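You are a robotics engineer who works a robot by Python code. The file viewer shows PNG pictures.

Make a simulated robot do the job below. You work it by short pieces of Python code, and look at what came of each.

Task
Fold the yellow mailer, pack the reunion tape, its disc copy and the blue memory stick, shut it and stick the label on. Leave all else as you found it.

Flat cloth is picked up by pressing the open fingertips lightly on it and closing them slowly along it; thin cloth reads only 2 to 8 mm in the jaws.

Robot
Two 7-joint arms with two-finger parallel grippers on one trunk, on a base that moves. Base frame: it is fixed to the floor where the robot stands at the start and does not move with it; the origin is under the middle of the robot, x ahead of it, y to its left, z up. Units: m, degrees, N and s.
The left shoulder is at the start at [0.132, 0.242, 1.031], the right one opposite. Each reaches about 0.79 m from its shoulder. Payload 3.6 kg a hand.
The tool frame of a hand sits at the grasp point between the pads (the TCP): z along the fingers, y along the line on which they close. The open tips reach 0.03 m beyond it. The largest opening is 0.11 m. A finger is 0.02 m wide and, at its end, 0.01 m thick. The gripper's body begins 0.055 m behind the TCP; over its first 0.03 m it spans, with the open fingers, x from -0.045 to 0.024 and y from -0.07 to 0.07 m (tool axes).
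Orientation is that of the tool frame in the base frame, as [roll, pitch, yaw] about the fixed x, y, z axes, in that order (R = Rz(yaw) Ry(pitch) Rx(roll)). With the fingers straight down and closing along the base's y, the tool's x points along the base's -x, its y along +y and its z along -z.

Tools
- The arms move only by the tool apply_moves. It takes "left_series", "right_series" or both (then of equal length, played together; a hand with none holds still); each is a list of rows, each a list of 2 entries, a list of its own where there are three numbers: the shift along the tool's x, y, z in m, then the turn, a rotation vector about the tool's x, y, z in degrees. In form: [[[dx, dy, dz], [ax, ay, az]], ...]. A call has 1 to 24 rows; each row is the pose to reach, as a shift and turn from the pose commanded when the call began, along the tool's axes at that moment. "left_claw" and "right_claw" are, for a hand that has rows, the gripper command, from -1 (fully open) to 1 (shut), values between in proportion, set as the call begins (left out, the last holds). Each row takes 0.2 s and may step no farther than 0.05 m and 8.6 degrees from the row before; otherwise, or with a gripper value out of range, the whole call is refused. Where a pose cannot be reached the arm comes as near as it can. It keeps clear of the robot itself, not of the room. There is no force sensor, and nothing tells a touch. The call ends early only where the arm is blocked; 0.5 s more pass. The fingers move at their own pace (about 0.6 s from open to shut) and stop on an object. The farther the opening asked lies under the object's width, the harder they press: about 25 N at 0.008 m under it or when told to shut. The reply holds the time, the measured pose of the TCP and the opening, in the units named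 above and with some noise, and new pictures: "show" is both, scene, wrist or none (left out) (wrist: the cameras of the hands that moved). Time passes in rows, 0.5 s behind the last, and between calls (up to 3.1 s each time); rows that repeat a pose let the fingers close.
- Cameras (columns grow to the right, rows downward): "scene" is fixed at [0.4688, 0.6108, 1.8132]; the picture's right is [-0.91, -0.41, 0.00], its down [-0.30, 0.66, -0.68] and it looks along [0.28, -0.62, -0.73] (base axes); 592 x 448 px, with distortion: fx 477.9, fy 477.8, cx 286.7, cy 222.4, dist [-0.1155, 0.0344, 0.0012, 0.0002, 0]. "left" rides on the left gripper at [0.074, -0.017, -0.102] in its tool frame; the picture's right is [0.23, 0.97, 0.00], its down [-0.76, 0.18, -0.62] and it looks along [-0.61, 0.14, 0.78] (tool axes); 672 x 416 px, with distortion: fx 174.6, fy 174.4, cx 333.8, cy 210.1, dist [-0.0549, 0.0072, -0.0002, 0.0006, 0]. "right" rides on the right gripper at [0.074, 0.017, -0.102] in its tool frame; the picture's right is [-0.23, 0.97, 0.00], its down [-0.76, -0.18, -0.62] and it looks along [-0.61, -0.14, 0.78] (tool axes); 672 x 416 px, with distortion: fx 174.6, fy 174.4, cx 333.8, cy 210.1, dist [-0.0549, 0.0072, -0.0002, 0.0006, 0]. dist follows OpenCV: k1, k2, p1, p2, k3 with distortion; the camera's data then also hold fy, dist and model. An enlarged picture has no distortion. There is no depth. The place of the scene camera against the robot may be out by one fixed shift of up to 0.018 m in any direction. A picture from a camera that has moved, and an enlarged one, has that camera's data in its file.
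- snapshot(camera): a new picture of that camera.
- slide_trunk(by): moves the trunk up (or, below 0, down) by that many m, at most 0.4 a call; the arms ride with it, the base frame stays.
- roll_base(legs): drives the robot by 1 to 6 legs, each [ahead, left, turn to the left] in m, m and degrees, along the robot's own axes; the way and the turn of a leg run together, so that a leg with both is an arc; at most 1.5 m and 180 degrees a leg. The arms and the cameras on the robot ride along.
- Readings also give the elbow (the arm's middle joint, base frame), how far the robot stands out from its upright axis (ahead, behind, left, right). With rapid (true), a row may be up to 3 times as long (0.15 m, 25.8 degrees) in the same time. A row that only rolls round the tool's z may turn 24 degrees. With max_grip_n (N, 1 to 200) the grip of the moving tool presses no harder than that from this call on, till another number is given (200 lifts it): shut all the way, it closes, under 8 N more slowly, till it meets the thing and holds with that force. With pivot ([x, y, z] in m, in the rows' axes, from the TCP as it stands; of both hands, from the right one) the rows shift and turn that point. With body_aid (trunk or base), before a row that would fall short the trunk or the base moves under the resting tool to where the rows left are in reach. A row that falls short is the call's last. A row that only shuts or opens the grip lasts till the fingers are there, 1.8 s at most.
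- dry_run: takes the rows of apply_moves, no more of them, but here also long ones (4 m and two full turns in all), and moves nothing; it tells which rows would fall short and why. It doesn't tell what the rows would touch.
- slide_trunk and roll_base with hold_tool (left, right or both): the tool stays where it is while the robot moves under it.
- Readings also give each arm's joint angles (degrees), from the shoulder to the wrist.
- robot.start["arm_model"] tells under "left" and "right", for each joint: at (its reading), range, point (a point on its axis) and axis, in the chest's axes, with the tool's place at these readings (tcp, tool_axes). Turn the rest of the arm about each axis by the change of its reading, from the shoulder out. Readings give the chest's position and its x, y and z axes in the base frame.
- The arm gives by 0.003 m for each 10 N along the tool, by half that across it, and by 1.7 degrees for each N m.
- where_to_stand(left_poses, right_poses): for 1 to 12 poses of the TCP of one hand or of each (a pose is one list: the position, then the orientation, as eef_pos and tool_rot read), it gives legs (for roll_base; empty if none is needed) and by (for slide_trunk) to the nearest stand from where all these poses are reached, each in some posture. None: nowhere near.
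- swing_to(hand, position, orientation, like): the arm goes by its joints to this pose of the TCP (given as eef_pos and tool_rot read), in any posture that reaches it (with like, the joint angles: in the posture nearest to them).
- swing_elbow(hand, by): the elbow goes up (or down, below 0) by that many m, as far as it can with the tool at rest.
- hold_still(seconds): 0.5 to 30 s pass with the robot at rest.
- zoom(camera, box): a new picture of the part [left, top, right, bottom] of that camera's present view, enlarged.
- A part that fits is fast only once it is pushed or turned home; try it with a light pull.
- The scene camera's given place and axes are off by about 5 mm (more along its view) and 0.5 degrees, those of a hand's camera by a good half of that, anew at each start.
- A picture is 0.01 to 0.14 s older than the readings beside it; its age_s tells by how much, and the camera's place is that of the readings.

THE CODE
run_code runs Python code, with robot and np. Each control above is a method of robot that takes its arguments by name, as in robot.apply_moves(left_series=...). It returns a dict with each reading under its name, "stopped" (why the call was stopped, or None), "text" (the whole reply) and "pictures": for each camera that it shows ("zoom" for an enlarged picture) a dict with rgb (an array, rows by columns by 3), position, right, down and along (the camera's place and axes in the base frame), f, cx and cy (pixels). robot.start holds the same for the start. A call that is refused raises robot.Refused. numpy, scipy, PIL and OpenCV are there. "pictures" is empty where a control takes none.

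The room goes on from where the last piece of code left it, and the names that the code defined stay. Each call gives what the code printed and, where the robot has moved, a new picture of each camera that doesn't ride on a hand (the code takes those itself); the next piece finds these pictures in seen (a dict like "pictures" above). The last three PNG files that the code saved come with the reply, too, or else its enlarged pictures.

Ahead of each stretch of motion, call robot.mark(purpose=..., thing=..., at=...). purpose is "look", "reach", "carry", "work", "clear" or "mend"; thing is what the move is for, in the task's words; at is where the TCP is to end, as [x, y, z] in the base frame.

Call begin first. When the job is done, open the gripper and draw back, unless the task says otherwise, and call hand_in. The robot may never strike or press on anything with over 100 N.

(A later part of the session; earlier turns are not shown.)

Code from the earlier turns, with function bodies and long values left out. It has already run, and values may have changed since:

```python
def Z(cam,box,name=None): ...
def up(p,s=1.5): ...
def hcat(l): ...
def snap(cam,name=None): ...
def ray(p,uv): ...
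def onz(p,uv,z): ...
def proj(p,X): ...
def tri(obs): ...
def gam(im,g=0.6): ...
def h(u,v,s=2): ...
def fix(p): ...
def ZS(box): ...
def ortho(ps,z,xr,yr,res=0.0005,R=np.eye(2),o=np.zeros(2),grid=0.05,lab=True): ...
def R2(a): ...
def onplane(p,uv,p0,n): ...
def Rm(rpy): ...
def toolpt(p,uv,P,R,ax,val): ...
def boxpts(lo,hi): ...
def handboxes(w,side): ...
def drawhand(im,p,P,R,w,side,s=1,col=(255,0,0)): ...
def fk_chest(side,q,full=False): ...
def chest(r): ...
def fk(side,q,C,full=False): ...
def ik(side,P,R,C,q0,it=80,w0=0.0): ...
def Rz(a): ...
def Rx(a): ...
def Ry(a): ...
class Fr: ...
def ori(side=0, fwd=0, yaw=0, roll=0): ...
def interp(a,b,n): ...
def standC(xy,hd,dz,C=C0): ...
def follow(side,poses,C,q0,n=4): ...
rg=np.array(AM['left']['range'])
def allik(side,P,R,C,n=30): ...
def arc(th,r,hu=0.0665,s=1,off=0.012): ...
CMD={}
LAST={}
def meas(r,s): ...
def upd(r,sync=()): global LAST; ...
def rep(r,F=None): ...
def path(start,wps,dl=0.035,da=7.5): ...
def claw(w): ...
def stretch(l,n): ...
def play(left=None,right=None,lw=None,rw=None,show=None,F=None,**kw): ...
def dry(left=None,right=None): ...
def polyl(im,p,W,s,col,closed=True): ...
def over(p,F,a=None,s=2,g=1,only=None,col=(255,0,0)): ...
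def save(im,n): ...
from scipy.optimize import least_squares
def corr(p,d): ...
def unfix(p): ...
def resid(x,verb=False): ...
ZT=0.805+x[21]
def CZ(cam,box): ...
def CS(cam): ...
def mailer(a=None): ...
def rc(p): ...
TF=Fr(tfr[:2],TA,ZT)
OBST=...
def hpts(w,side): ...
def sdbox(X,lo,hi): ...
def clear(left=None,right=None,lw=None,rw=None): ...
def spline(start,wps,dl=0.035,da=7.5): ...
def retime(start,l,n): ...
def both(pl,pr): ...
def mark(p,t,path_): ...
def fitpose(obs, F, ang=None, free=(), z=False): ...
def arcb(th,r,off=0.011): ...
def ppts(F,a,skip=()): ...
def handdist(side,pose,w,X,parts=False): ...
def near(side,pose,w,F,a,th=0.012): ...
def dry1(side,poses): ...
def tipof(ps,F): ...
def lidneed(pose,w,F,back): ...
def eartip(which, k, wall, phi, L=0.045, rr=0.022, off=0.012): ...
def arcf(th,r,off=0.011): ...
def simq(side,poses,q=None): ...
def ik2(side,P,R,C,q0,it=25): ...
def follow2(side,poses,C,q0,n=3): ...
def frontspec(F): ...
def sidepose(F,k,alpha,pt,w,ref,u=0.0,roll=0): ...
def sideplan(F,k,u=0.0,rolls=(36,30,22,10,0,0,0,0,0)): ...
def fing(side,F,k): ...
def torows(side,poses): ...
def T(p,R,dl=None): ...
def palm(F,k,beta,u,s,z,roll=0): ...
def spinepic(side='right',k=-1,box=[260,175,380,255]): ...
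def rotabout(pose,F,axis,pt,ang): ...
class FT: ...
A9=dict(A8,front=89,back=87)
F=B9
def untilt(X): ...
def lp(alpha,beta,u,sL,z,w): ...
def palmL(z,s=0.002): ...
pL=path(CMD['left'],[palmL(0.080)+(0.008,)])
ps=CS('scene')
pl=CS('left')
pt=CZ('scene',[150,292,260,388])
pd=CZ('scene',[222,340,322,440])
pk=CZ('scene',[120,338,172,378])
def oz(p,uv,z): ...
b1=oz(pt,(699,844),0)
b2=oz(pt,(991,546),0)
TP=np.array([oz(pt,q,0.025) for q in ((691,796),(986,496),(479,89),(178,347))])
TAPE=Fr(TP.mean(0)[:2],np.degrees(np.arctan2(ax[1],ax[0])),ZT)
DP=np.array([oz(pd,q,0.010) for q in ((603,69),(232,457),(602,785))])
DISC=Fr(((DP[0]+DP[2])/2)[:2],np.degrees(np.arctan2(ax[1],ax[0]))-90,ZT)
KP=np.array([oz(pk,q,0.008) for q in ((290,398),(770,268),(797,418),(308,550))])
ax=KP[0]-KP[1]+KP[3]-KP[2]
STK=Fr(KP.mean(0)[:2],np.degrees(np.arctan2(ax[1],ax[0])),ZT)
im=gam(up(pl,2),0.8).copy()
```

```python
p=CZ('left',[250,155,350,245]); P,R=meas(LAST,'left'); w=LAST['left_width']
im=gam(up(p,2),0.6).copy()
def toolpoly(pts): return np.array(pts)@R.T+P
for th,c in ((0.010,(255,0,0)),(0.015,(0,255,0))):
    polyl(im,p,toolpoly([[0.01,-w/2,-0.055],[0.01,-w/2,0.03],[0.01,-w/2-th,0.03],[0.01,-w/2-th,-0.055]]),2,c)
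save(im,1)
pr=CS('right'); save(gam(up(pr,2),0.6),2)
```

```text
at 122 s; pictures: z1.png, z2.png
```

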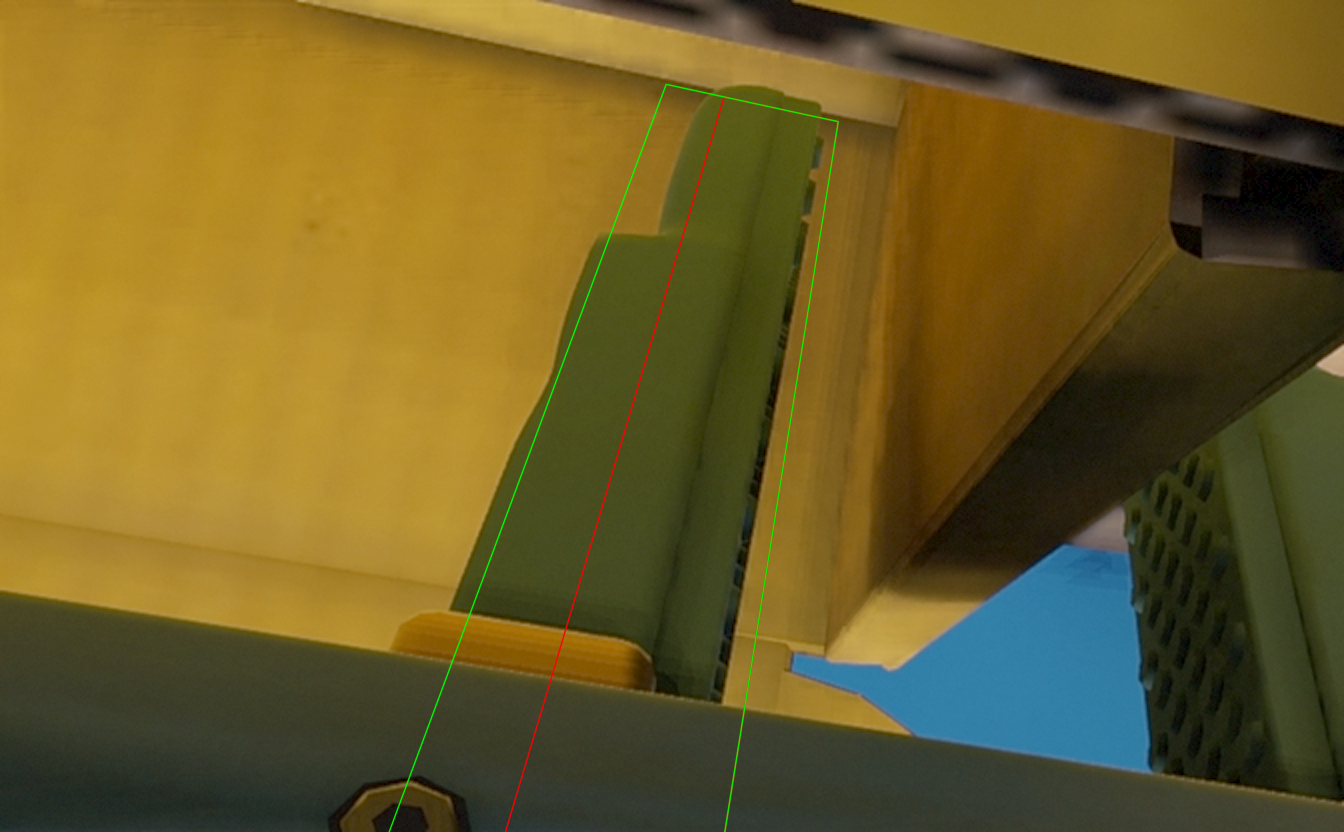

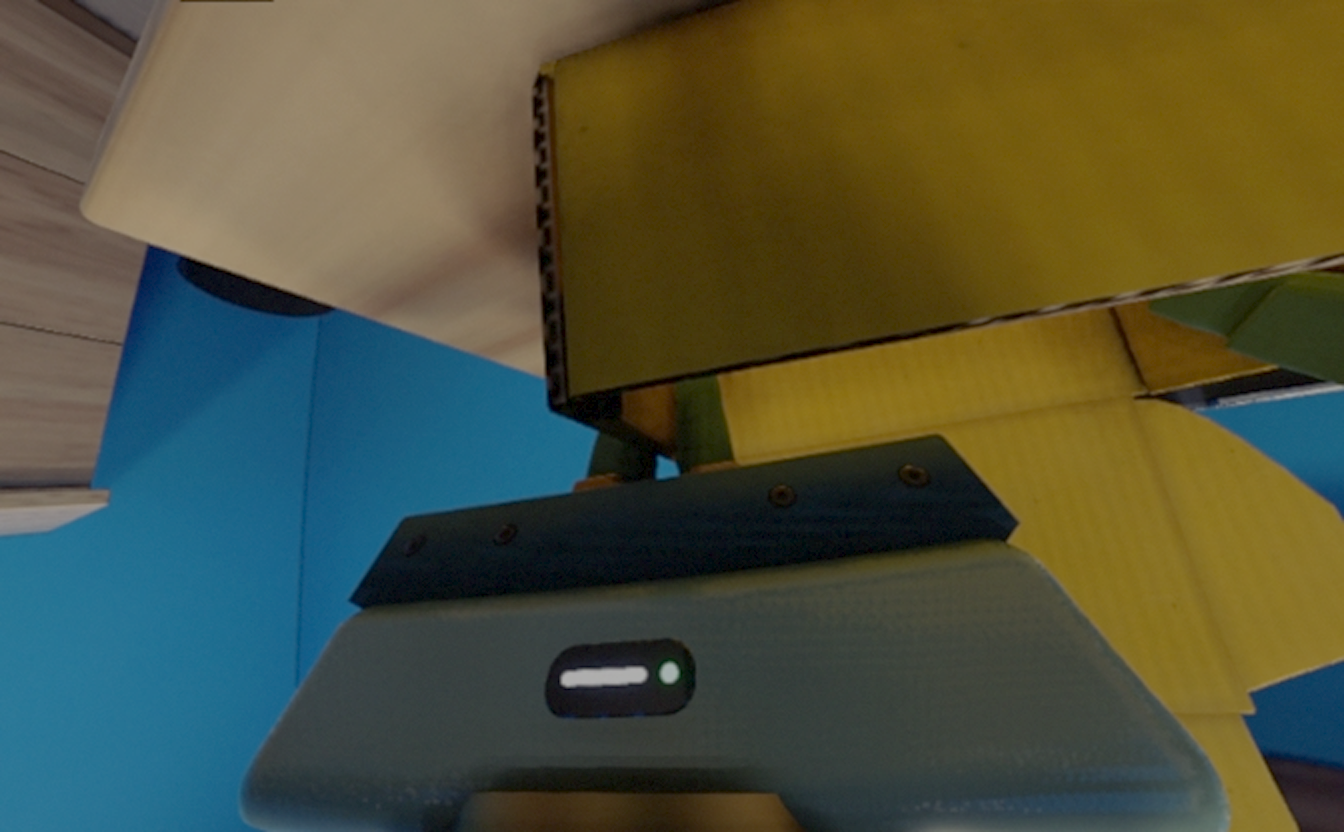

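```python
print(rg)
def chest_at(xb,yb,hd):
    C=chest(LAST); x0,y0,h0=LAST['robot x, y, heading']; Q=Rz(hd-h0); p=TF.w(np.array([xb,yb,0]))
    c=Q@(C[0]-[x0,y0,0])+[p[0],p[1],0]; return (c,Q@C[1])
def BX(x,y): return Fr(TF.w(np.array([x,y,0]))[:2],TF.a,ZT)
def flapgrip(G,k,phi,lam,d=0.036,hh=0.088):
    # lid frame: hinge (0.0676,0,0.065); lam tilts the lid toward the front
    Rl=Ry(-lam); f=np.radians(phi); p=np.array([-d*np.sin(f),k*(0.0996+d*np.cos(f)),hh])
    Rb=Rl@Rz(-k*(90-phi))@ori(0,0,0,0)
    return G.tip(np.array([0.0676,0,0.065])+Rl@p,Rb)
def poses(G):
    L={'tape':TAPE.tip(np.array([0.006,0,0.012]),ori(0,30,0,0)),'tapeup':TAPE.tip(np.array([-0.03,0,0.06]),ori(0,30,0,0)),'tapein':G.tip(np.array([0,-0.006,0.015]),ori(0,30,-90,0)),
       'disc':DISC.tip(np.array([0,0.081,0.003]),ori(-8,0,0,90)),'discin':G.tip(np.array([0,0.081,0.033]),ori(-8,0,0,90)),
       'stick':STK.tip(np.array([0,0,0.008]),ori(0,45,-20,0)),'stick2':STK.tip(np.array([0,0,0.008]),ori(0,50,-90,0)),
       'f0':flapgrip(G,1,0,0),'f90':flapgrip(G,1,90,0),'f50':flapgrip(G,1,90,50),
       'tuck0':G.tip(np.array([-0.075,0,0.19]),ori(0,0,0,90)),'tuck1':G.tip(np.array([-0.06,0,0.09]),ori(0,45,0,90))}
    R={'disc':DISC.tip(np.array([0,-0.081,0.003]),ori(8,0,0,90)),'discin':G.tip(np.array([0,-0.081,0.033]),ori(8,0,0,90)),
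       'f0':flapgrip(G,-1,0,0),'f90':flapgrip(G,-1,90,0),'f50':flapgrip(G,-1,90,50),'hold':G.tip(np.array([0,-0.115,0.068]),ori(25,0,0,90))}
    return L,R
G=BX(0.11,0.25); Lp,Rp=poses(G)
print(G.b(Lp['f0'][0]),(G.R.T@Lp['f0'][1]).round(2),(G.R.T@Rp['f0'][1]).round(2),(G.R.T@Lp['f50'][1]).round(2))
def test(xb,yb,hd,v=False):
    C=chest_at(xb,yb,hd); o={}
    for s,D in (('left',Lp),('right',Rp)):
        for n,ps in D.items():
            q,e=follow2(s,[ps],C,LAST[s+'_joint angles'],n=6)[-1]
            o[s[0]+n]=(round(e,3),q.round(0).astype(int).tolist())
    return o
for st in ((-0.46,0.40,-15),(-0.42,0.40,-15)):
    print(st)
    for k,v in test(*st).items(): print('  ',k,v)
```

```text
[[ -66.  170.]
 [ -23.  147.]
 [-147.  147.]
 [   2.  144.]
 [-164.  164.]
 [-164.  164.]
 [-172.  172.]]
[0.0676 0.1356 0.183 ] [[-0.  1.  0.]
 [ 1.  0.  0.]
 [ 0.  0. -1.]] [[-0. -1.  0.]
 [-1.  0.  0.]
 [ 0.  0. -1.]] [[-0.64  0.    0.77]
 [ 0.    1.    0.  ]
 [-0.77  0.   -0.64]]
(-0.46, 0.4, -15)
   ltape (np.float64(0.0), [101, 27, -81, 69, 85, -83, 69])
   ltapeup (np.float64(0.0), [106, 33, -82, 82, 91, -92, 78])
   ltapein (np.float64(0.0), [98, 0, -79, 70, 111, -82, 1])
   ldisc (np.float64(0.0), [104, 52, -85, 100, 125, -103, -10])
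   ldiscin (np.float64(0.0), [107, 2, -84, 72, 123, -107, 14])
   lstick (np.float64(0.0), [100, 15, -83, 38, 62, -78, 93])
   lstick2 (np.float64(0.0), [93, 31, -64, 34, 115, -56, -29])
   lf0 (np.float64(0.0), [120, -7, -80, 40, 140, -132, 7])
   lf90 (np.float64(0.0), [124, -8, -86, 49, 145, -126, 103])
   lf50 (np.float64(0.0), [118, 3, -96, 113, 91, -122, 151])
   ltuck0 (np.float64(0.0), [129, -19, -80, 53, 152, -130, 33])
   ltuck1 (np.float64(0.0), [120, -16, -96, 94, 99, -118, 60])
   rdisc (np.float64(0.0), [112, -1, -97, 72, -109, 92, -46])
   rdiscin (np.float64(0.0), [120, 49, -103, 98, -106, 95, -71])
   rf0 (np.float64(0.254), [169, 41, -146, 108, -85, 47, -171])
   rf90 (np.float64(0.016), [144, 39, -118, 85, -98, 105, -171])
   rf50 (np.float64(0.0), [137, 65, -120, 143, -161, 84, -116])
   rhold (np.float64(0.0), [118, 59, -97, 93, -92, 93, -86])
(-0.42, 0.4, -15)
   ltape (np.float64(0.0), [101, 33, -83, 83, 85, -87, 78])
   ltapeup (np.float64(0.0), [106, 38, -83, 94, 92, -94, 86])
   ltapein (np.float64(0.0), [98, 3, -81, 82, 108, -80, 10])
   ldisc (np.float64(0.0), [104, 58, -86, 111, 124, -102, -6])
   ldiscin (np.float64(0.0), [108, 5, -85, 84, 123, -105, 22])
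   lstick (np.float64(0.0), [98, 26, -84, 61, 64, -90, 106])
   lstick2 (np.float64(0.0), [90, 44, -71, 58, 111, -49, -17])
   lf0 (np.float64(0.0), [122, 1, -84, 60, 145, -128, 17])
   lf90 (np.float64(0.0), [126, -2, -89, 65, 148, -121, 110])
   lf50 (np.float64(0.0), [124, 0, -100, 118, 98, -122, 161])
   ltuck0 (np.float64(0.0), [131, -16, -81, 64, 153, -127, 39])
   ltuck1 (np.float64(0.0), [124, -18, -96, 99, 105, -121, 69])
   rdisc (np.float64(0.0), [112, 2, -96, 83, -111, 91, -36])
   rdiscin (np.float64(0.0), [121, 54, -102, 108, -108, 95, -66])
   rf0 (np.float64(0.205), [169, 35, -146, 118, -91, 37, -171])
   rf90 (np.float64(0.0), [143, 43, -114, 94, -100, 109, -170])
   rf50 (np.float64(0.033), [90, 67, -64, 143, -163, 106, -142])
   rhold (np.float64(0.0), [118, 66, -96, 104, -92, 92, -81])
at 122 s; pictures: none, as the robot has not moved
```

```python
A9.update(s1L=78,s2L=102)
pL=spline(CMD['left'],[T((0.012,0.1075,0.066),ori(0,39,0,0),0.025),T((-0.012,0.112,0.102),ori(0,35,0,0),0.025)])
print([near('left',x,0.03,F,A9,0.008) for x in pL])
mark('reach','reunion tape',[TAPE.tip(np.array([0.006,0,0.012]),ori(0,30,0,0))])
r=play(left=pL,F=F)
x0,y0,h0=r['robot x, y, heading']; tg=TF.w(np.array([-0.46,0.40,0]))[:2]; d=Rz(-h0)[:2,:2]@(tg-[x0,y0]); dh=-15-h0
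# leg runs as an arc: undo the half turn
t=np.radians(dh); V=np.array([[np.sin(t),-(1-np.cos(t))],[1-np.cos(t),np.sin(t)]])/t; leg=np.linalg.solve(V,d); print(d,leg,dh,tg)
r=robot.roll_base(legs=[[float(leg[0]),float(leg[1]),float(dh)]],hold_tool='right'); upd(r,('left','right')); print(r['text'])
print(TF.b(np.array([*r['robot x, y, heading'][:2],ZT]))); rep(r,F)
```

```text
[[], [], [], []]
t 123.7 stopped None
left tip [-0.0145  0.1115  0.1027] err mm [-2.4  0.6  0.8] deg [ 0.3  0.2 -0.3] w 0.0298 q [ 117   39  -90  117   97 -103  112]
right tip [ 0.0279 -0.108   0.0247] err mm [0.6 0.1 0.5] deg [-0.4  0.3 -0. ] w 0.0091 q [ 131   18 -125  105 -139   69  -98]
[0.0063 0.0868] [0.0167 0.0856] 13.8 [0.0935 0.2011]
t: 126.2
left_eef_pos: [0.6988, 0.1842, 0.9252]
left_tool_rot: [179.7, 34.7, 165.5]
left_width: 0.0298
left_joint angles: [116.8, 39.0, -89.8, 117.1, 96.6, -103.4, 112.2]
left_elbow: [0.5817, 0.5015, 1.0665]
right_eef_pos: [0.5609, -0.2426, 0.8476]
right_tool_rot: [-179.3, 39.9, 151.9]
right_width: 0.0091
right_joint angles: [145.8, 54.8, -143.2, 127.2, -150.5, 69.6, -100.8]
right_elbow: [0.256, -0.3472, 1.1292]
trunk travel left (down, up): [-0.149, 0.614]
robot x, y, heading: [0.0953, 0.2003, -15.0]
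stands out: [0.611, 0.326, 0.475, 0.564]
chest position: [0.2056, 0.1712, 1.0365]
chest axes: [[0.9159, -0.2495, -0.3143], [0.2629, 0.9648, 0.0002], [0.3032, -0.0828, 0.9493]]
[-0.4581  0.3997  0.    ]
t 126.2 stopped None
left tip [-0.0523  0.3377  0.1017] err mm [0. 0. 0.] deg [0. 0. 0.] w 0.0298 q [ 117   39  -90  117   97 -103  112]
right tip [ 0.0268 -0.1088  0.0257] err mm [0. 0. 0.] deg [0. 0. 0.] w 0.0091 q [ 146   55 -143  127 -150   70 -101]
at 126 s; pictures: scene
```

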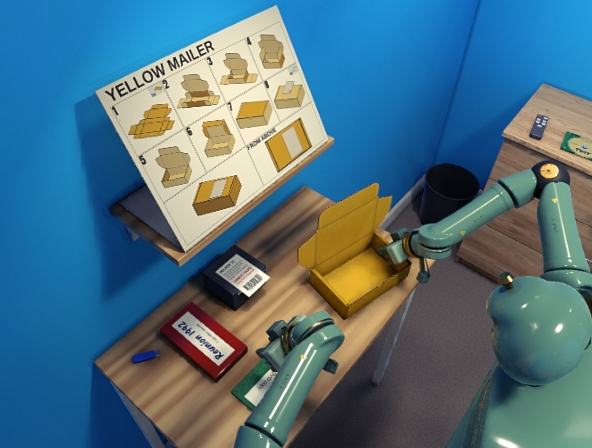

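```python
pl=CS('left'); ps=CZ('scene',[290,225,420,323])
im=gam(up(pl,2),0.8).copy()
def rect(Fx,a,b,z): return Fx.w(np.array([[-a/2,-b/2,z],[a/2,-b/2,z],[a/2,b/2,z],[-a/2,b/2,z]]))
polyl(im,pl,rect(TAPE,0.1904,0.1043,0.026),2,(0,255,0)); polyl(im,pl,rect(DISC,0.1243,0.1413,0.010),2,(255,0,0)); save(im,1)
A9.update(front=89,back=89,oL=90)
save(over(ps,F,A9,g=0.8,only=['floor','front','back','oR','oL']),2)
```

```text
at 126 s; pictures: z1.png, z2.png
```

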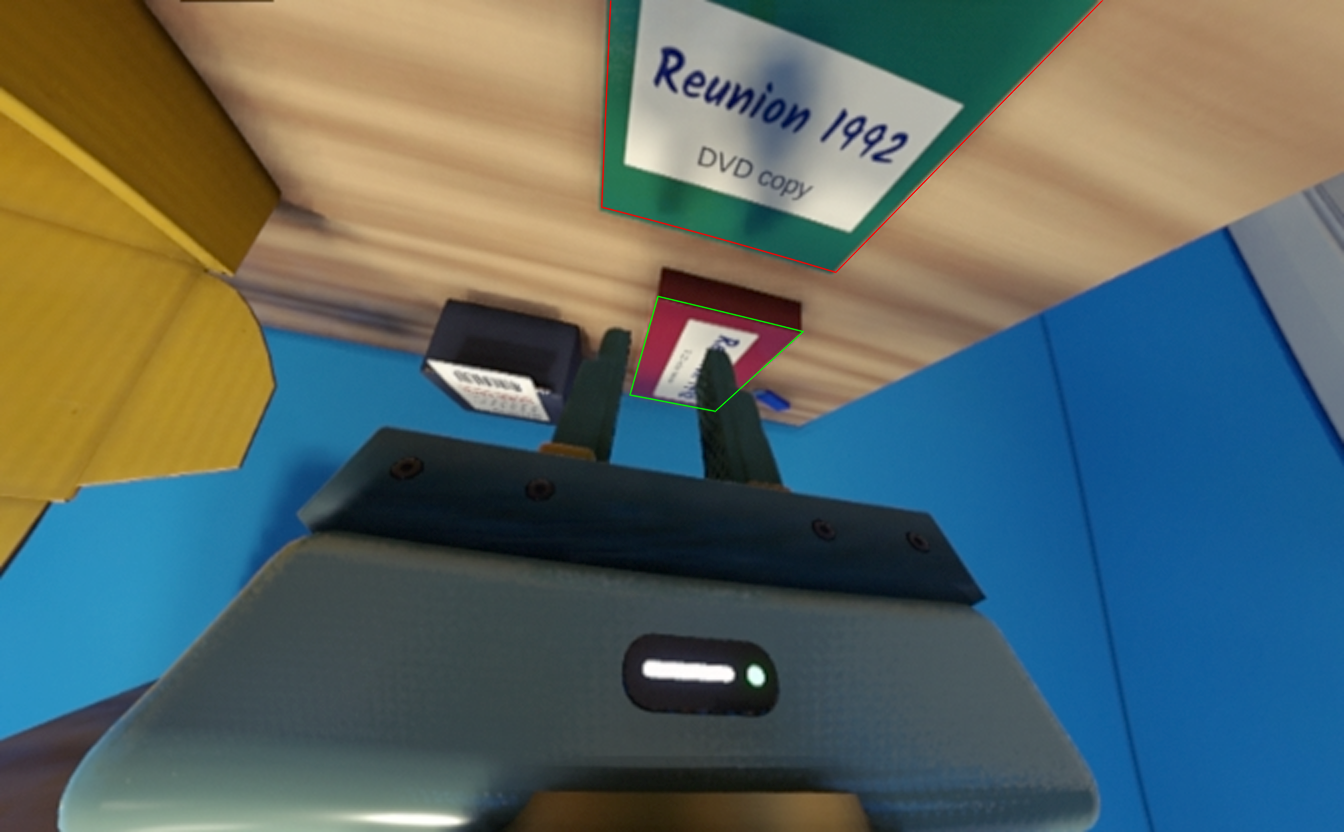

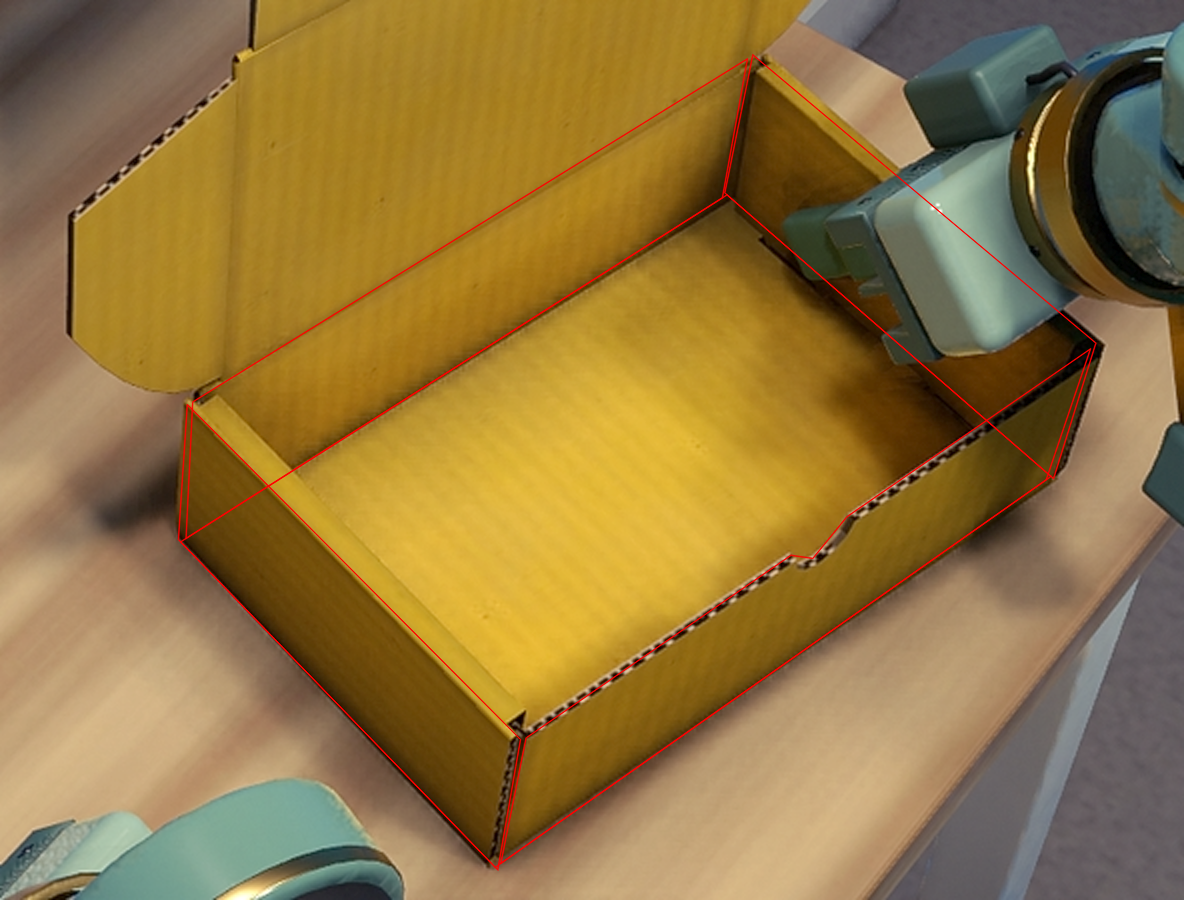

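```python
G=BX(0.11,0.25)
def carry(pose,Fa,Fb,dz=0):
    Q=Fb.R@Fa.R.T; return (Fb.o+Q@(pose[0]-Fa.o)+[0,0,dz],Q@pose[1])
def lerpF(Fa,Fb,t): return Fr(Fa.o[:2]*(1-t)+Fb.o[:2]*t,Fa.a*(1-t)+Fb.a*t,ZT)
R0p=CMD['right']; n=7
ts=0.5-0.5*np.cos(np.pi*np.arange(1,n+1)/n)
pR=[carry(R0p,F,lerpF(F,G,t),dz) for t,dz in zip(ts,[0.003,0.005,0.005,0.005,0.005,0.003,-0.0005])]
RT=ori(0,30,0,0)
pL=retime(CMD['left'],spline(CMD['left'],[TAPE.tip(np.array([-0.05,-0.003,0.072]),RT),TAPE.tip(np.array([-0.008,0,0.040]),RT)+(0.02,)]),n)
clear(left=pL,right=pR,lw=0.11); dry(left=pL,right=pR)
mark('reach','reunion tape',[TAPE.tip(np.array([0.006,0,0.012]),RT)])
r=play(left=pL,right=pR,lw=0.11,F=TAPE)
pl=CS('left'); ps=CZ('scene',[280,225,410,323])
im=gam(up(pl,2),0.8).copy(); polyl(im,pl,rect(TAPE,0.1904,0.1043,0.026),2,(0,255,0)); save(im,1)
save(over(ps,G,A9,g=0.8,only=['floor','front','back','oR','oL']),2)
```

```text
n 7 {'Ltable': (0.035, 6), 'Ldisp': (0.0387, 6), 'Ltape': (0.008, 6), 'Rtable': (0.0187, 6)}
every row is in reach
t 128.7 stopped None
left tip [-0.0082  0.0015  0.0419] err mm [0.3 1.5 2. ] deg [-0.1  0.2  0.1] w 0.1099 q [106  31 -86  76  90 -86  74]
right tip [-0.1649 -0.4487  0.0242] err mm [ 0.1 -0.8 -1.1] deg [ 0.1 -0.1 -0.3] w 0.009 q [ 136   55 -131  126 -150   68 -111]
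at 129 s; pictures: scene, z1.png, z2.png
```

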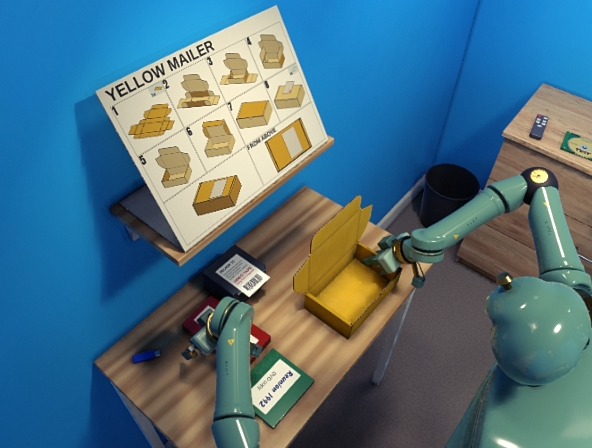

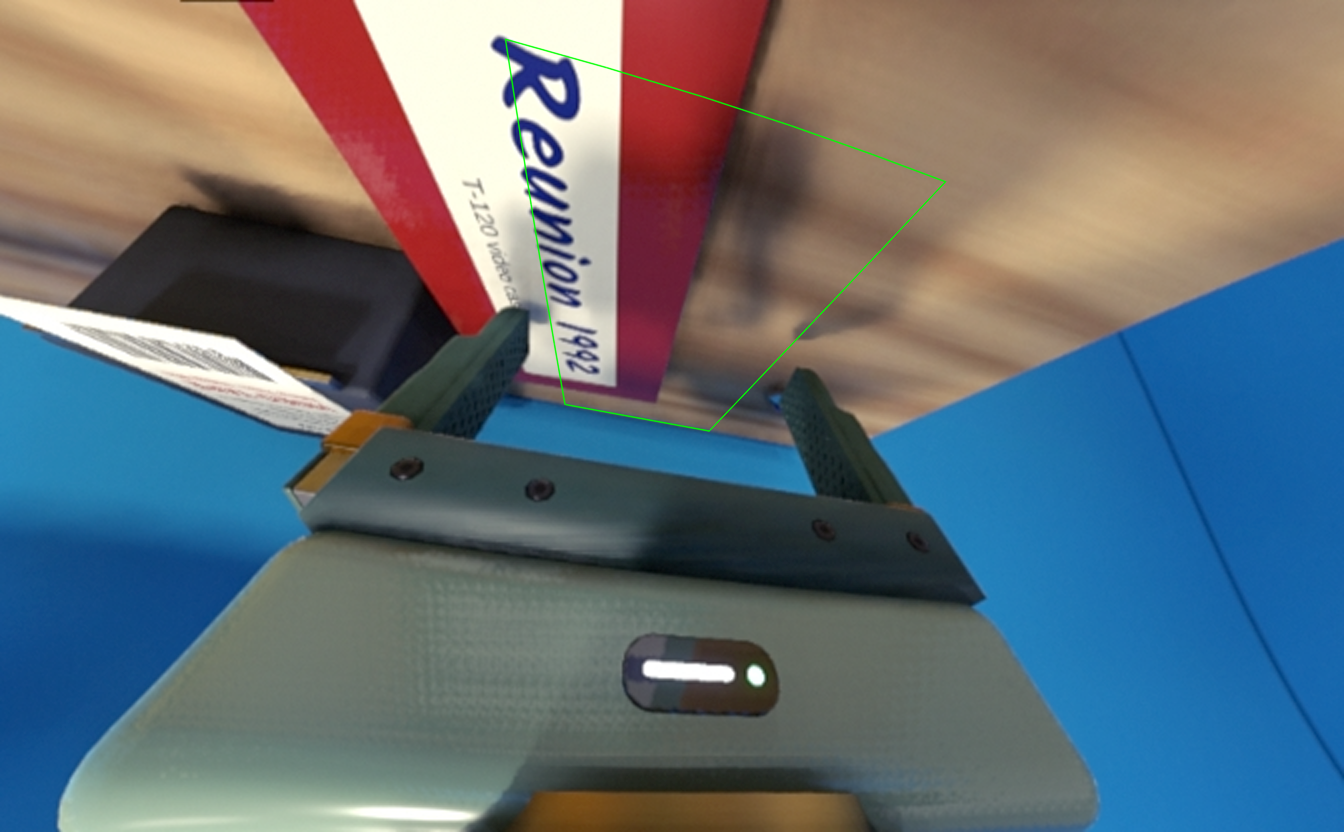

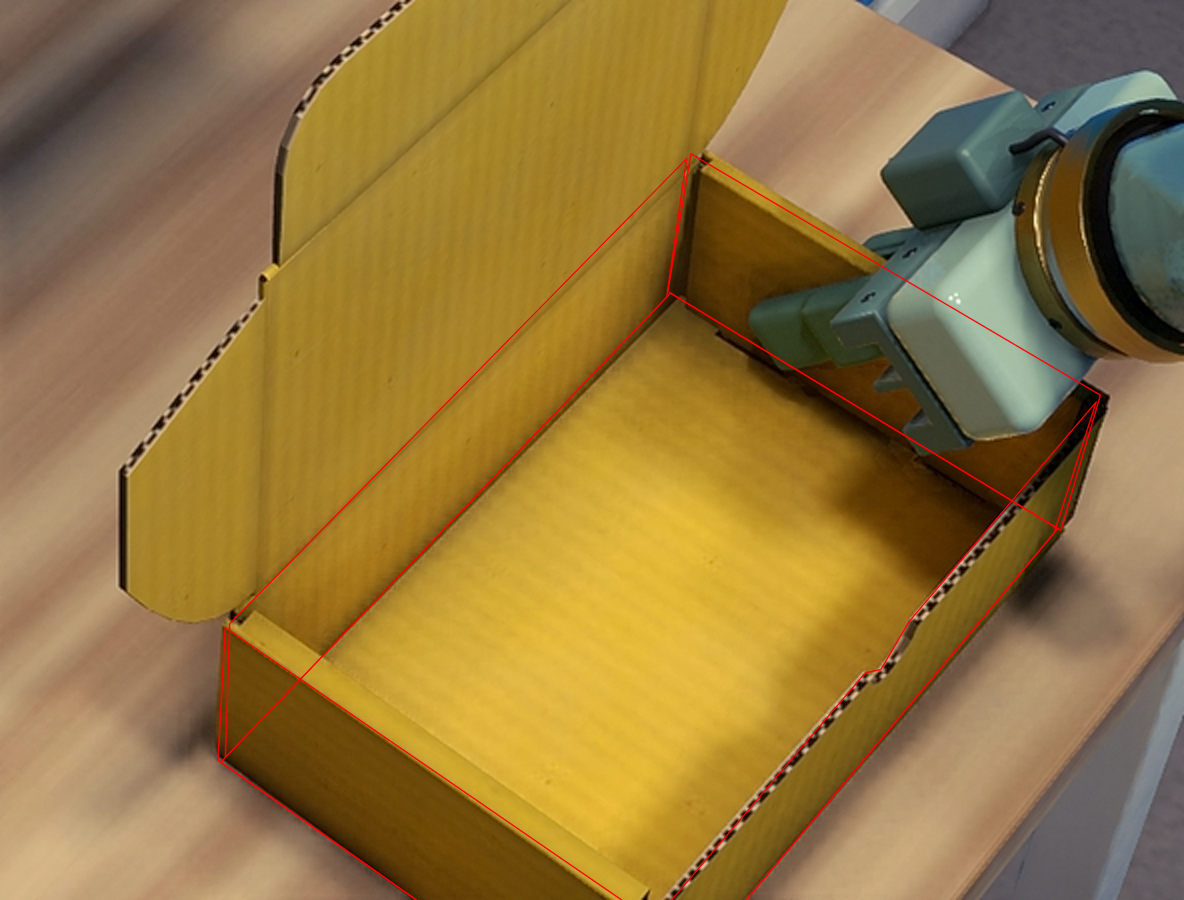

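```python
pt2=CZ('scene',[120,240,320,392]); im=gam(up(pt2,2),0.8).copy(); polyl(im,pt2,rect(TAPE,0.1904,0.1043,0.026),2,(0,255,0)); polyl(im,pt2,rect(DISC,0.1243,0.1413,0.010),2,(255,255,0)); save(im,1)
pl2=CS('left'); save(gam(up(pl2,2),0.8),2)
print([TAPE.b(x[0]+0.03*x[1][:,2]).round(3) for x in pL]); print(r['text'])
```

```text
[array([-0.123, -0.032,  0.095]), array([-0.094, -0.019,  0.088]), array([-0.069, -0.009,  0.08 ]), array([-0.049, -0.003,  0.072]), array([-0.032,  0.001,  0.062]), array([-0.018,  0.002,  0.052]), array([-0.008, -0.   ,  0.04 ])]
t: 128.7
left_eef_pos: [0.8558, 0.1944, 0.8668]
left_tool_rot: [-179.8, 29.8, 165.3]
left_width: 0.1099
left_joint angles: [106.5, 30.8, -85.9, 76.2, 90.5, -85.6, 73.7]
left_elbow: [0.5934, 0.4548, 1.0201]
right_eef_pos: [0.5846, -0.1988, 0.846]
right_tool_rot: [-179.5, 40.0, 164.2]
right_width: 0.009
right_joint angles: [136.5, 54.8, -130.7, 126.3, -149.6, 67.6, -111.4]
right_elbow: [0.2717, -0.3507, 1.1028]
left joints allow a turn about the tool's z of: [240.0, -100.0]
right joints allow a turn about the tool's z of: [310.0, -70.0]
trunk travel left (down, up): [-0.149, 0.614]
robot x, y, heading: [0.0952, 0.2002, -15.1]
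stands out: [0.758, 0.326, 0.445, 0.558]
chest position: [0.2064, 0.1718, 1.0329]
chest axes: [[0.9149, -0.2496, -0.3173], [0.2632, 0.9647, 0.0001], [0.3061, -0.0836, 0.9483]]
at 129 s; pictures: z1.png, z2.png
```

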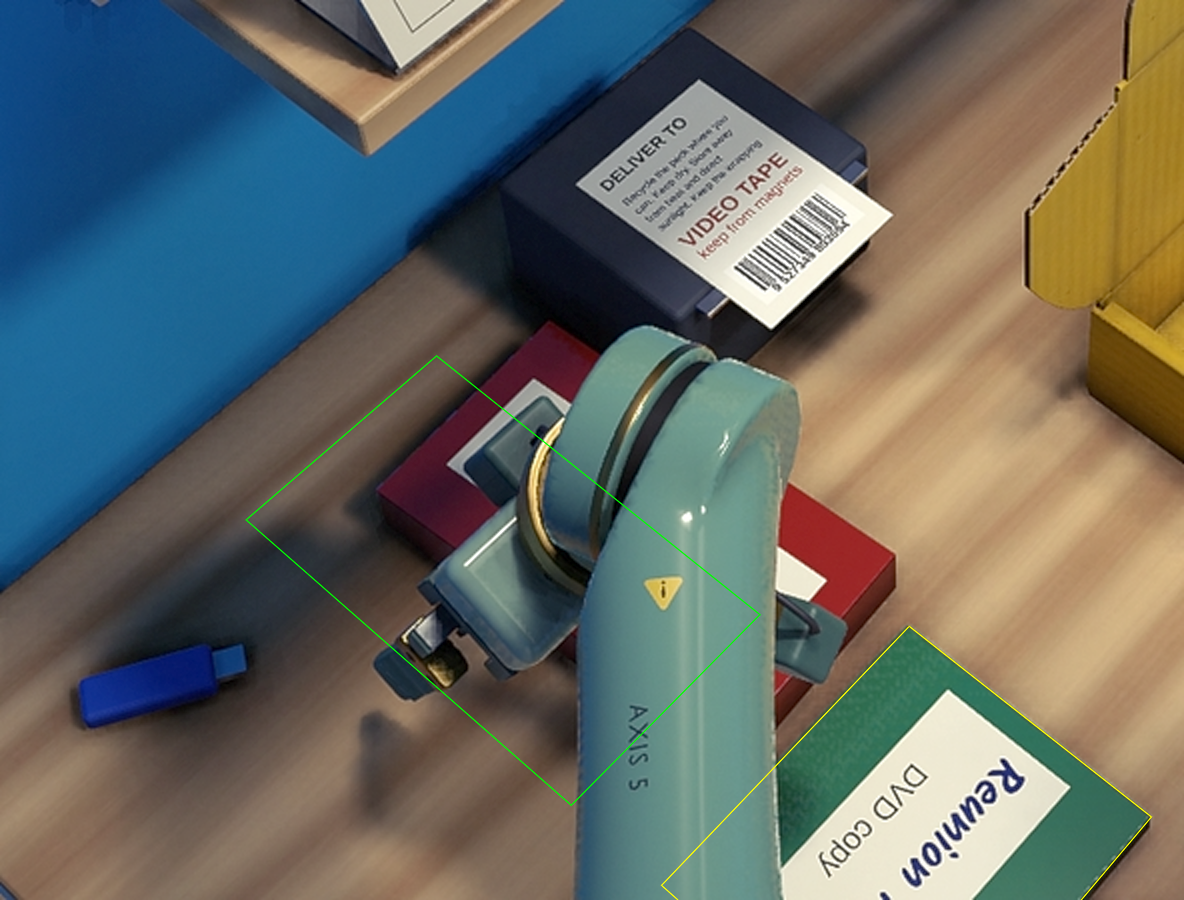

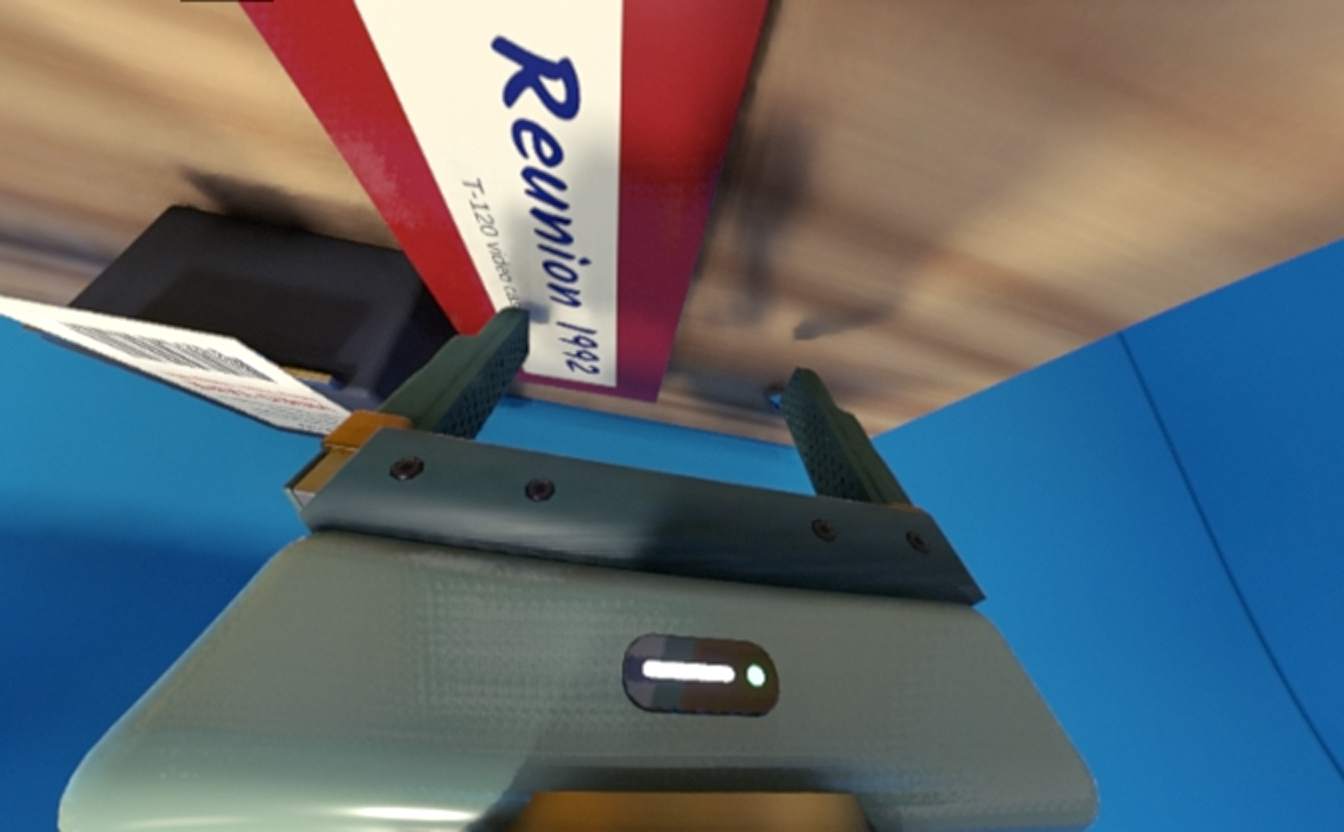

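```python
Q=np.array([oz(pt2,q,0.026) for q in ((551,321),(377,490),(895,554))]); print(TF.b(Q).round(4),np.linalg.norm(Q[1]-Q[0]),np.linalg.norm(Q[2]-Q[0]))
Q2=np.array([oz(pl2,q,0.026) for q in ((657,401),(700,250),(767,0),(240,0),(400,247),(458,335))]); print(TF.b(Q2).round(4))
print('disp',TF.b(np.array([oz(pt2,(518,275),0),oz(pl2,(174,207),0),oz(pt2,(500,185),0.074),oz(pt2,(690,30),0.074)])).round(4))
print('label',TF.b(np.array([oz(pt2,q,0.074) for q in ((576,184),(699,80),(893,215),(771,329))])).round(4))
# fit the new pose to both cameras
def fitrect(F0,a,b,z,pts,edges):
    def res(x):
        Fx=Fr(F0.o[:2]+x[:2],F0.a+x[2],ZT); o=[]
        for p,uv,(i,j) in pts: o+=list((Fx.b(oz(p,uv,z))[:2]-[i*a/2,j*b/2])*1000)
        for p,uv,ax,sg in edges: o.append((Fx.b(oz(p,uv,z))[ax]-sg*(a,b)[ax]/2)*1000)
        return np.array(o)
    s=least_squares(res,[0,0,0.],x_scale=[.001,.001,.3]); Fx=Fr(F0.o[:2]+s.x[:2],F0.a+s.x[2],ZT); print(TF.b(Fx.o).round(4),round(Fx.a,2),s.fun.round(1)); return Fx
TAPE0=TAPE
TAPE=fitrect(TAPE0,0.1904,0.1043,0.026,[(pt2,(551,321),(1,-1)),(pt2,(377,490),(1,1)),(pt2,(895,554),(-1,-1))],[(pl2,(700,250),1,1),(pl2,(767,0),1,1),(pl2,(240,0),1,-1),(pl2,(400,247),1,-1)])
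im=gam(up(pl2,2),0.8).copy(); polyl(im,pl2,rect(TAPE,0.1904,0.1043,0.026),2,(0,255,0)); save(im,1)
```

```text
[[0.3716 0.4932 0.026 ]
 [0.3656 0.5979 0.026 ]
 [0.1825 0.4819 0.026 ]] 0.10479749771613457 0.18949920881939158
[[0.3632 0.5971 0.026 ]
 [0.2455 0.59   0.026 ]
 [0.1889 0.5857 0.026 ]
 [0.212  0.4829 0.026 ]
 [0.2748 0.4853 0.026 ]
 [0.3305 0.4879 0.026 ]]
disp [[0.4163 0.475  0.    ]
 [0.3101 0.3562 0.    ]
 [0.4114 0.478  0.074 ]
 [0.4104 0.3623 0.074 ]]
label [[0.3868 0.4565 0.074 ]
 [0.3868 0.3807 0.074 ]
 [0.2716 0.3807 0.074 ]
 [0.2714 0.4569 0.074 ]]
[0.2738 0.5391 0.    ] -11.37 [-0.5  0.1  0.1  0.6  0.4  0.8  0.4 -0.3 -0.1 -1.7]
at 129 s; pictures: z1.png
```

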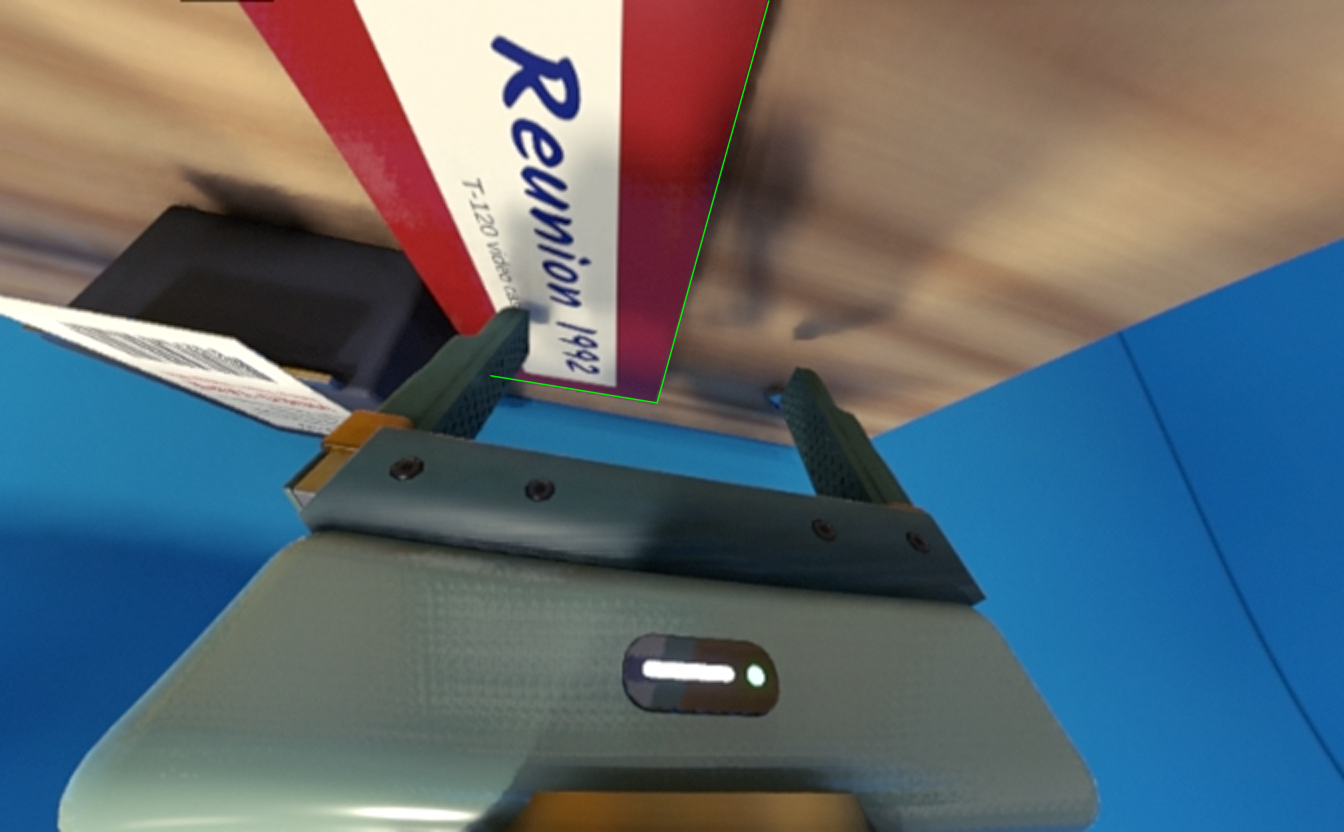

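```python
OBST['tape']=(TAPE,[-0.0952,-0.0522,0],[0.0952,0.0522,0.026]); OBST['disc']=(DISC,[-0.0622,-0.0707,0],[0.0622,0.0707,0.0104])
print(OBST['label'][1:],OBST['disp'][1:])
F=G
pL=spline(CMD['left'],[TAPE.tip(np.array([-0.008,0.012,0.042]),RT)+(0.012,),TAPE.tip(np.array([-0.008,-0.0005,0.0365]),RT)+(0.008,)])
tp=tipof(CMD['right'],G)
pR=[CMD['right']]+spline(CMD['right'],[T((tp[0]-0.012,tp[1],0.06),ori(0,38,0,0),0.02),T((0.0,-0.118,0.092),ori(2,34,0,6),0.022),T((-0.012,-0.150,0.100),ori(6,26,0,20),0.02)])
n=len(pR); pL=retime(CMD['left'],pL,n); print(n)
clear(left=pL,right=pR,lw=0.11,rw=0.035); print([near('right',x,0.035,G,A9,0.006) for x in pR])
mark('mend','reunion tape (it had shifted)',[TAPE.tip(np.array([0.004,0,0.012]),RT)])
r=play(left=pL,right=pR,rw=0.035,F=TAPE)
pl=CS('left'); im=gam(up(pl,2),0.8).copy(); polyl(im,pl,rect(TAPE,0.1904,0.1043,0.026),2,(0,255,0)); save(im,1)
a_=CZ('left',[225,125,305,175]); b_=CZ('left',[365,150,445,200])
ims=[]
P,R=meas(LAST,'left')
for p in (a_,b_):
    im=gam(up(p,1),0.6).copy(); polyl(im,p,TAPE.w(np.array([[-0.03,-0.0522,0.026],[0.03,-0.0522,0.026],[0.03,0.0522,0.026],[-0.03,0.0522,0.026]])),1,(0,255,0))
    for k in (-1,1): polyl(im,p,np.array([[0.01,k*0.055,0.0],[0.01,k*0.055,0.03],[-0.01,k*0.055,0.03],[-0.01,k*0.055,0.0]])@R.T+P,1,(255,255,0))
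    ims.append(im)
save(np.hstack(ims),2)
```

```text
([0.268, 0.375, 0.07], [0.39, 0.462, 0.077]) ([0.3, 0.358, 0], [0.415, 0.481, 0.076])
7
n 7 {'Ltable': (0.0315, 6), 'Ldisp': (0.0214, 6), 'Ltape': (0.006, 6), 'Llabel': (0.0093, 6), 'Rtable': (0.0186, 0)}
[[], [], [], [], [], [], []]
t 130.6 stopped None
left tip [-0.0099 -0.0012  0.0365] err mm [-2.  -0.3  0.1] deg [-0.1  0.1  0. ] w 0.1099 q [106  26 -87  82  89 -91  90]
right tip [-0.2014 -0.4267  0.099 ] err mm [ 1.8 -0.1 -1.1] deg [ 0.3 -0.3  0.2] w 0.035 q [ 146   68 -121  121 -114   77 -131]
at 131 s; pictures: scene, z1.png, z2.png
```

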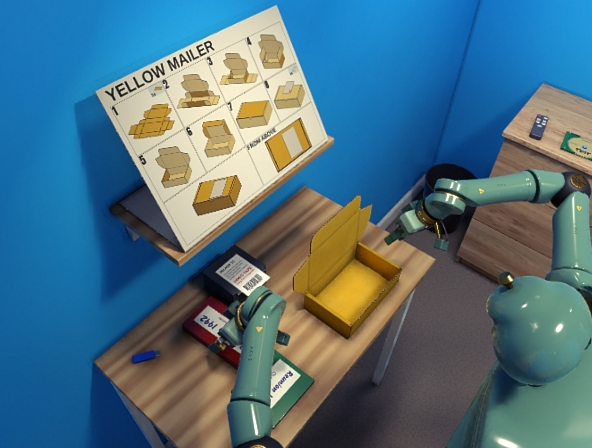

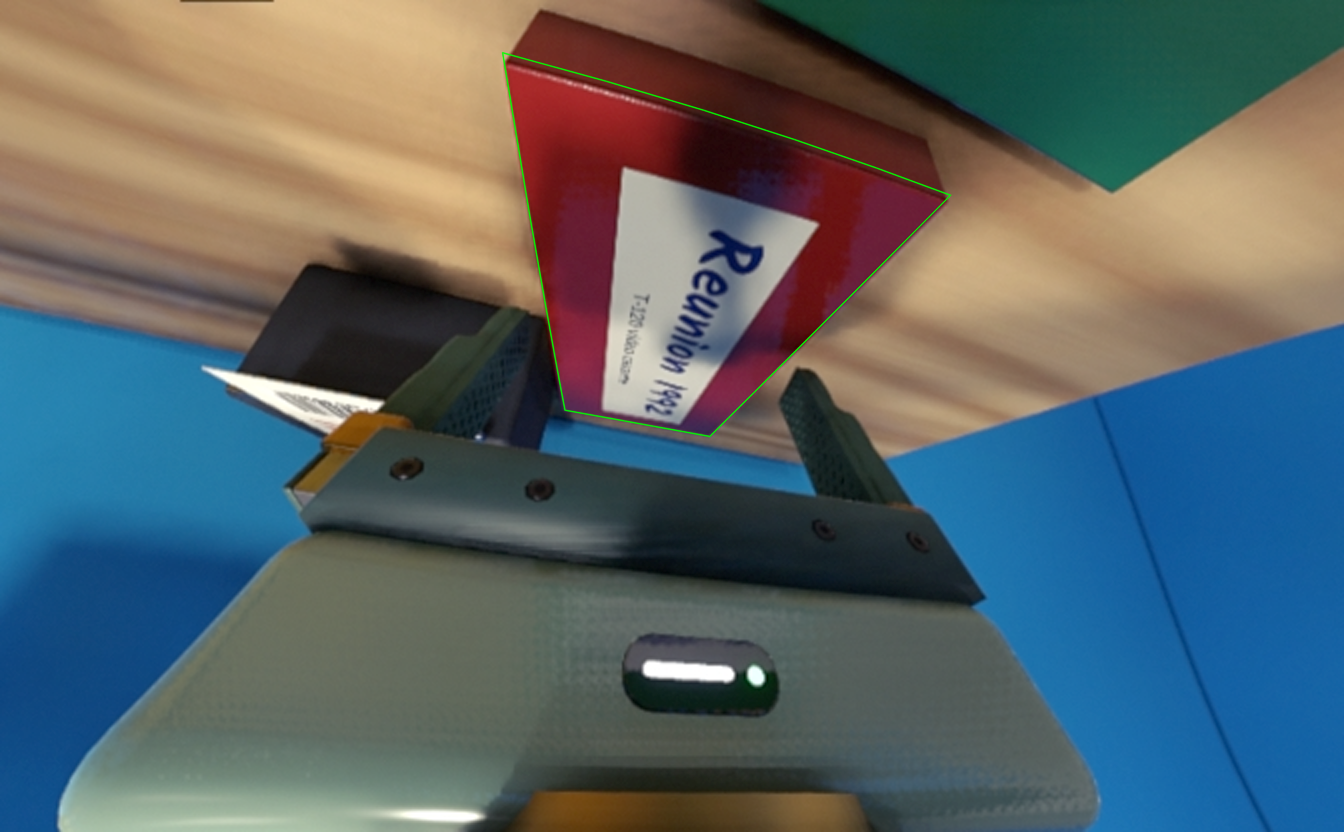

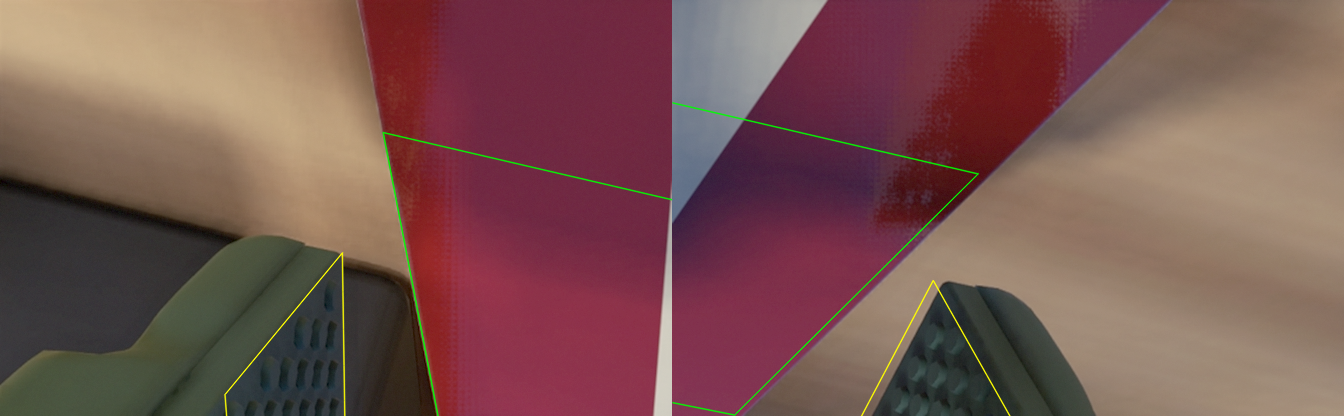

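```python
pL=path(CMD['left'],[TAPE.tip(np.array([0.000,0.0007,0.024]),RT)+(0.008,),TAPE.tip(np.array([0.0065,0.0007,0.0115]),RT)+(0.008,)])
mark('reach','reunion tape',pL)
r=play(left=pL,F=TAPE)
P,R=meas(r,'left'); ok=P[2]-CMD['left'][0][2]<0.003
if ok:
    r=play(left=[CMD['left']],lw=0.094,F=TAPE)
pl=CS('left'); im=gam(up(pl,2),0.8).copy(); polyl(im,pl,rect(TAPE,0.1904,0.1043,0.026),2,(0,255,0)); save(im,1)
ps=CZ('scene',[280,232,410,340]); save(over(ps,G,A9,g=0.8,only=['floor','front','back','oR','oL']),2)
```

```text
t 131.8 stopped None
left tip [0.0056 0.0007 0.0119] err mm [-0.8  0.2  0.5] deg [-0.1  0.1  0. ] w 0.1099 q [104  25 -87  77  86 -88  86]
right tip [-0.2014 -0.4267  0.0987] err mm [ 1.8 -0.1 -1.4] deg [ 0.2 -0.2  0.2] w 0.035 q [ 146   68 -121  121 -115   77 -130]
t 132.3 stopped None
left tip [0.0054 0.0003 0.0119] err mm [-1.  -0.3  0.5] deg [0.1 0.2 0.2] w 0.1046 q [104  25 -87  77  86 -88  86]
right tip [-0.2014 -0.4266  0.0986] err mm [ 1.9 -0.  -1.5] deg [ 0.2 -0.2  0.2] w 0.035 q [ 146   68 -121  121 -115   77 -130]
at 132 s; pictures: scene, z1.png, z2.png
```

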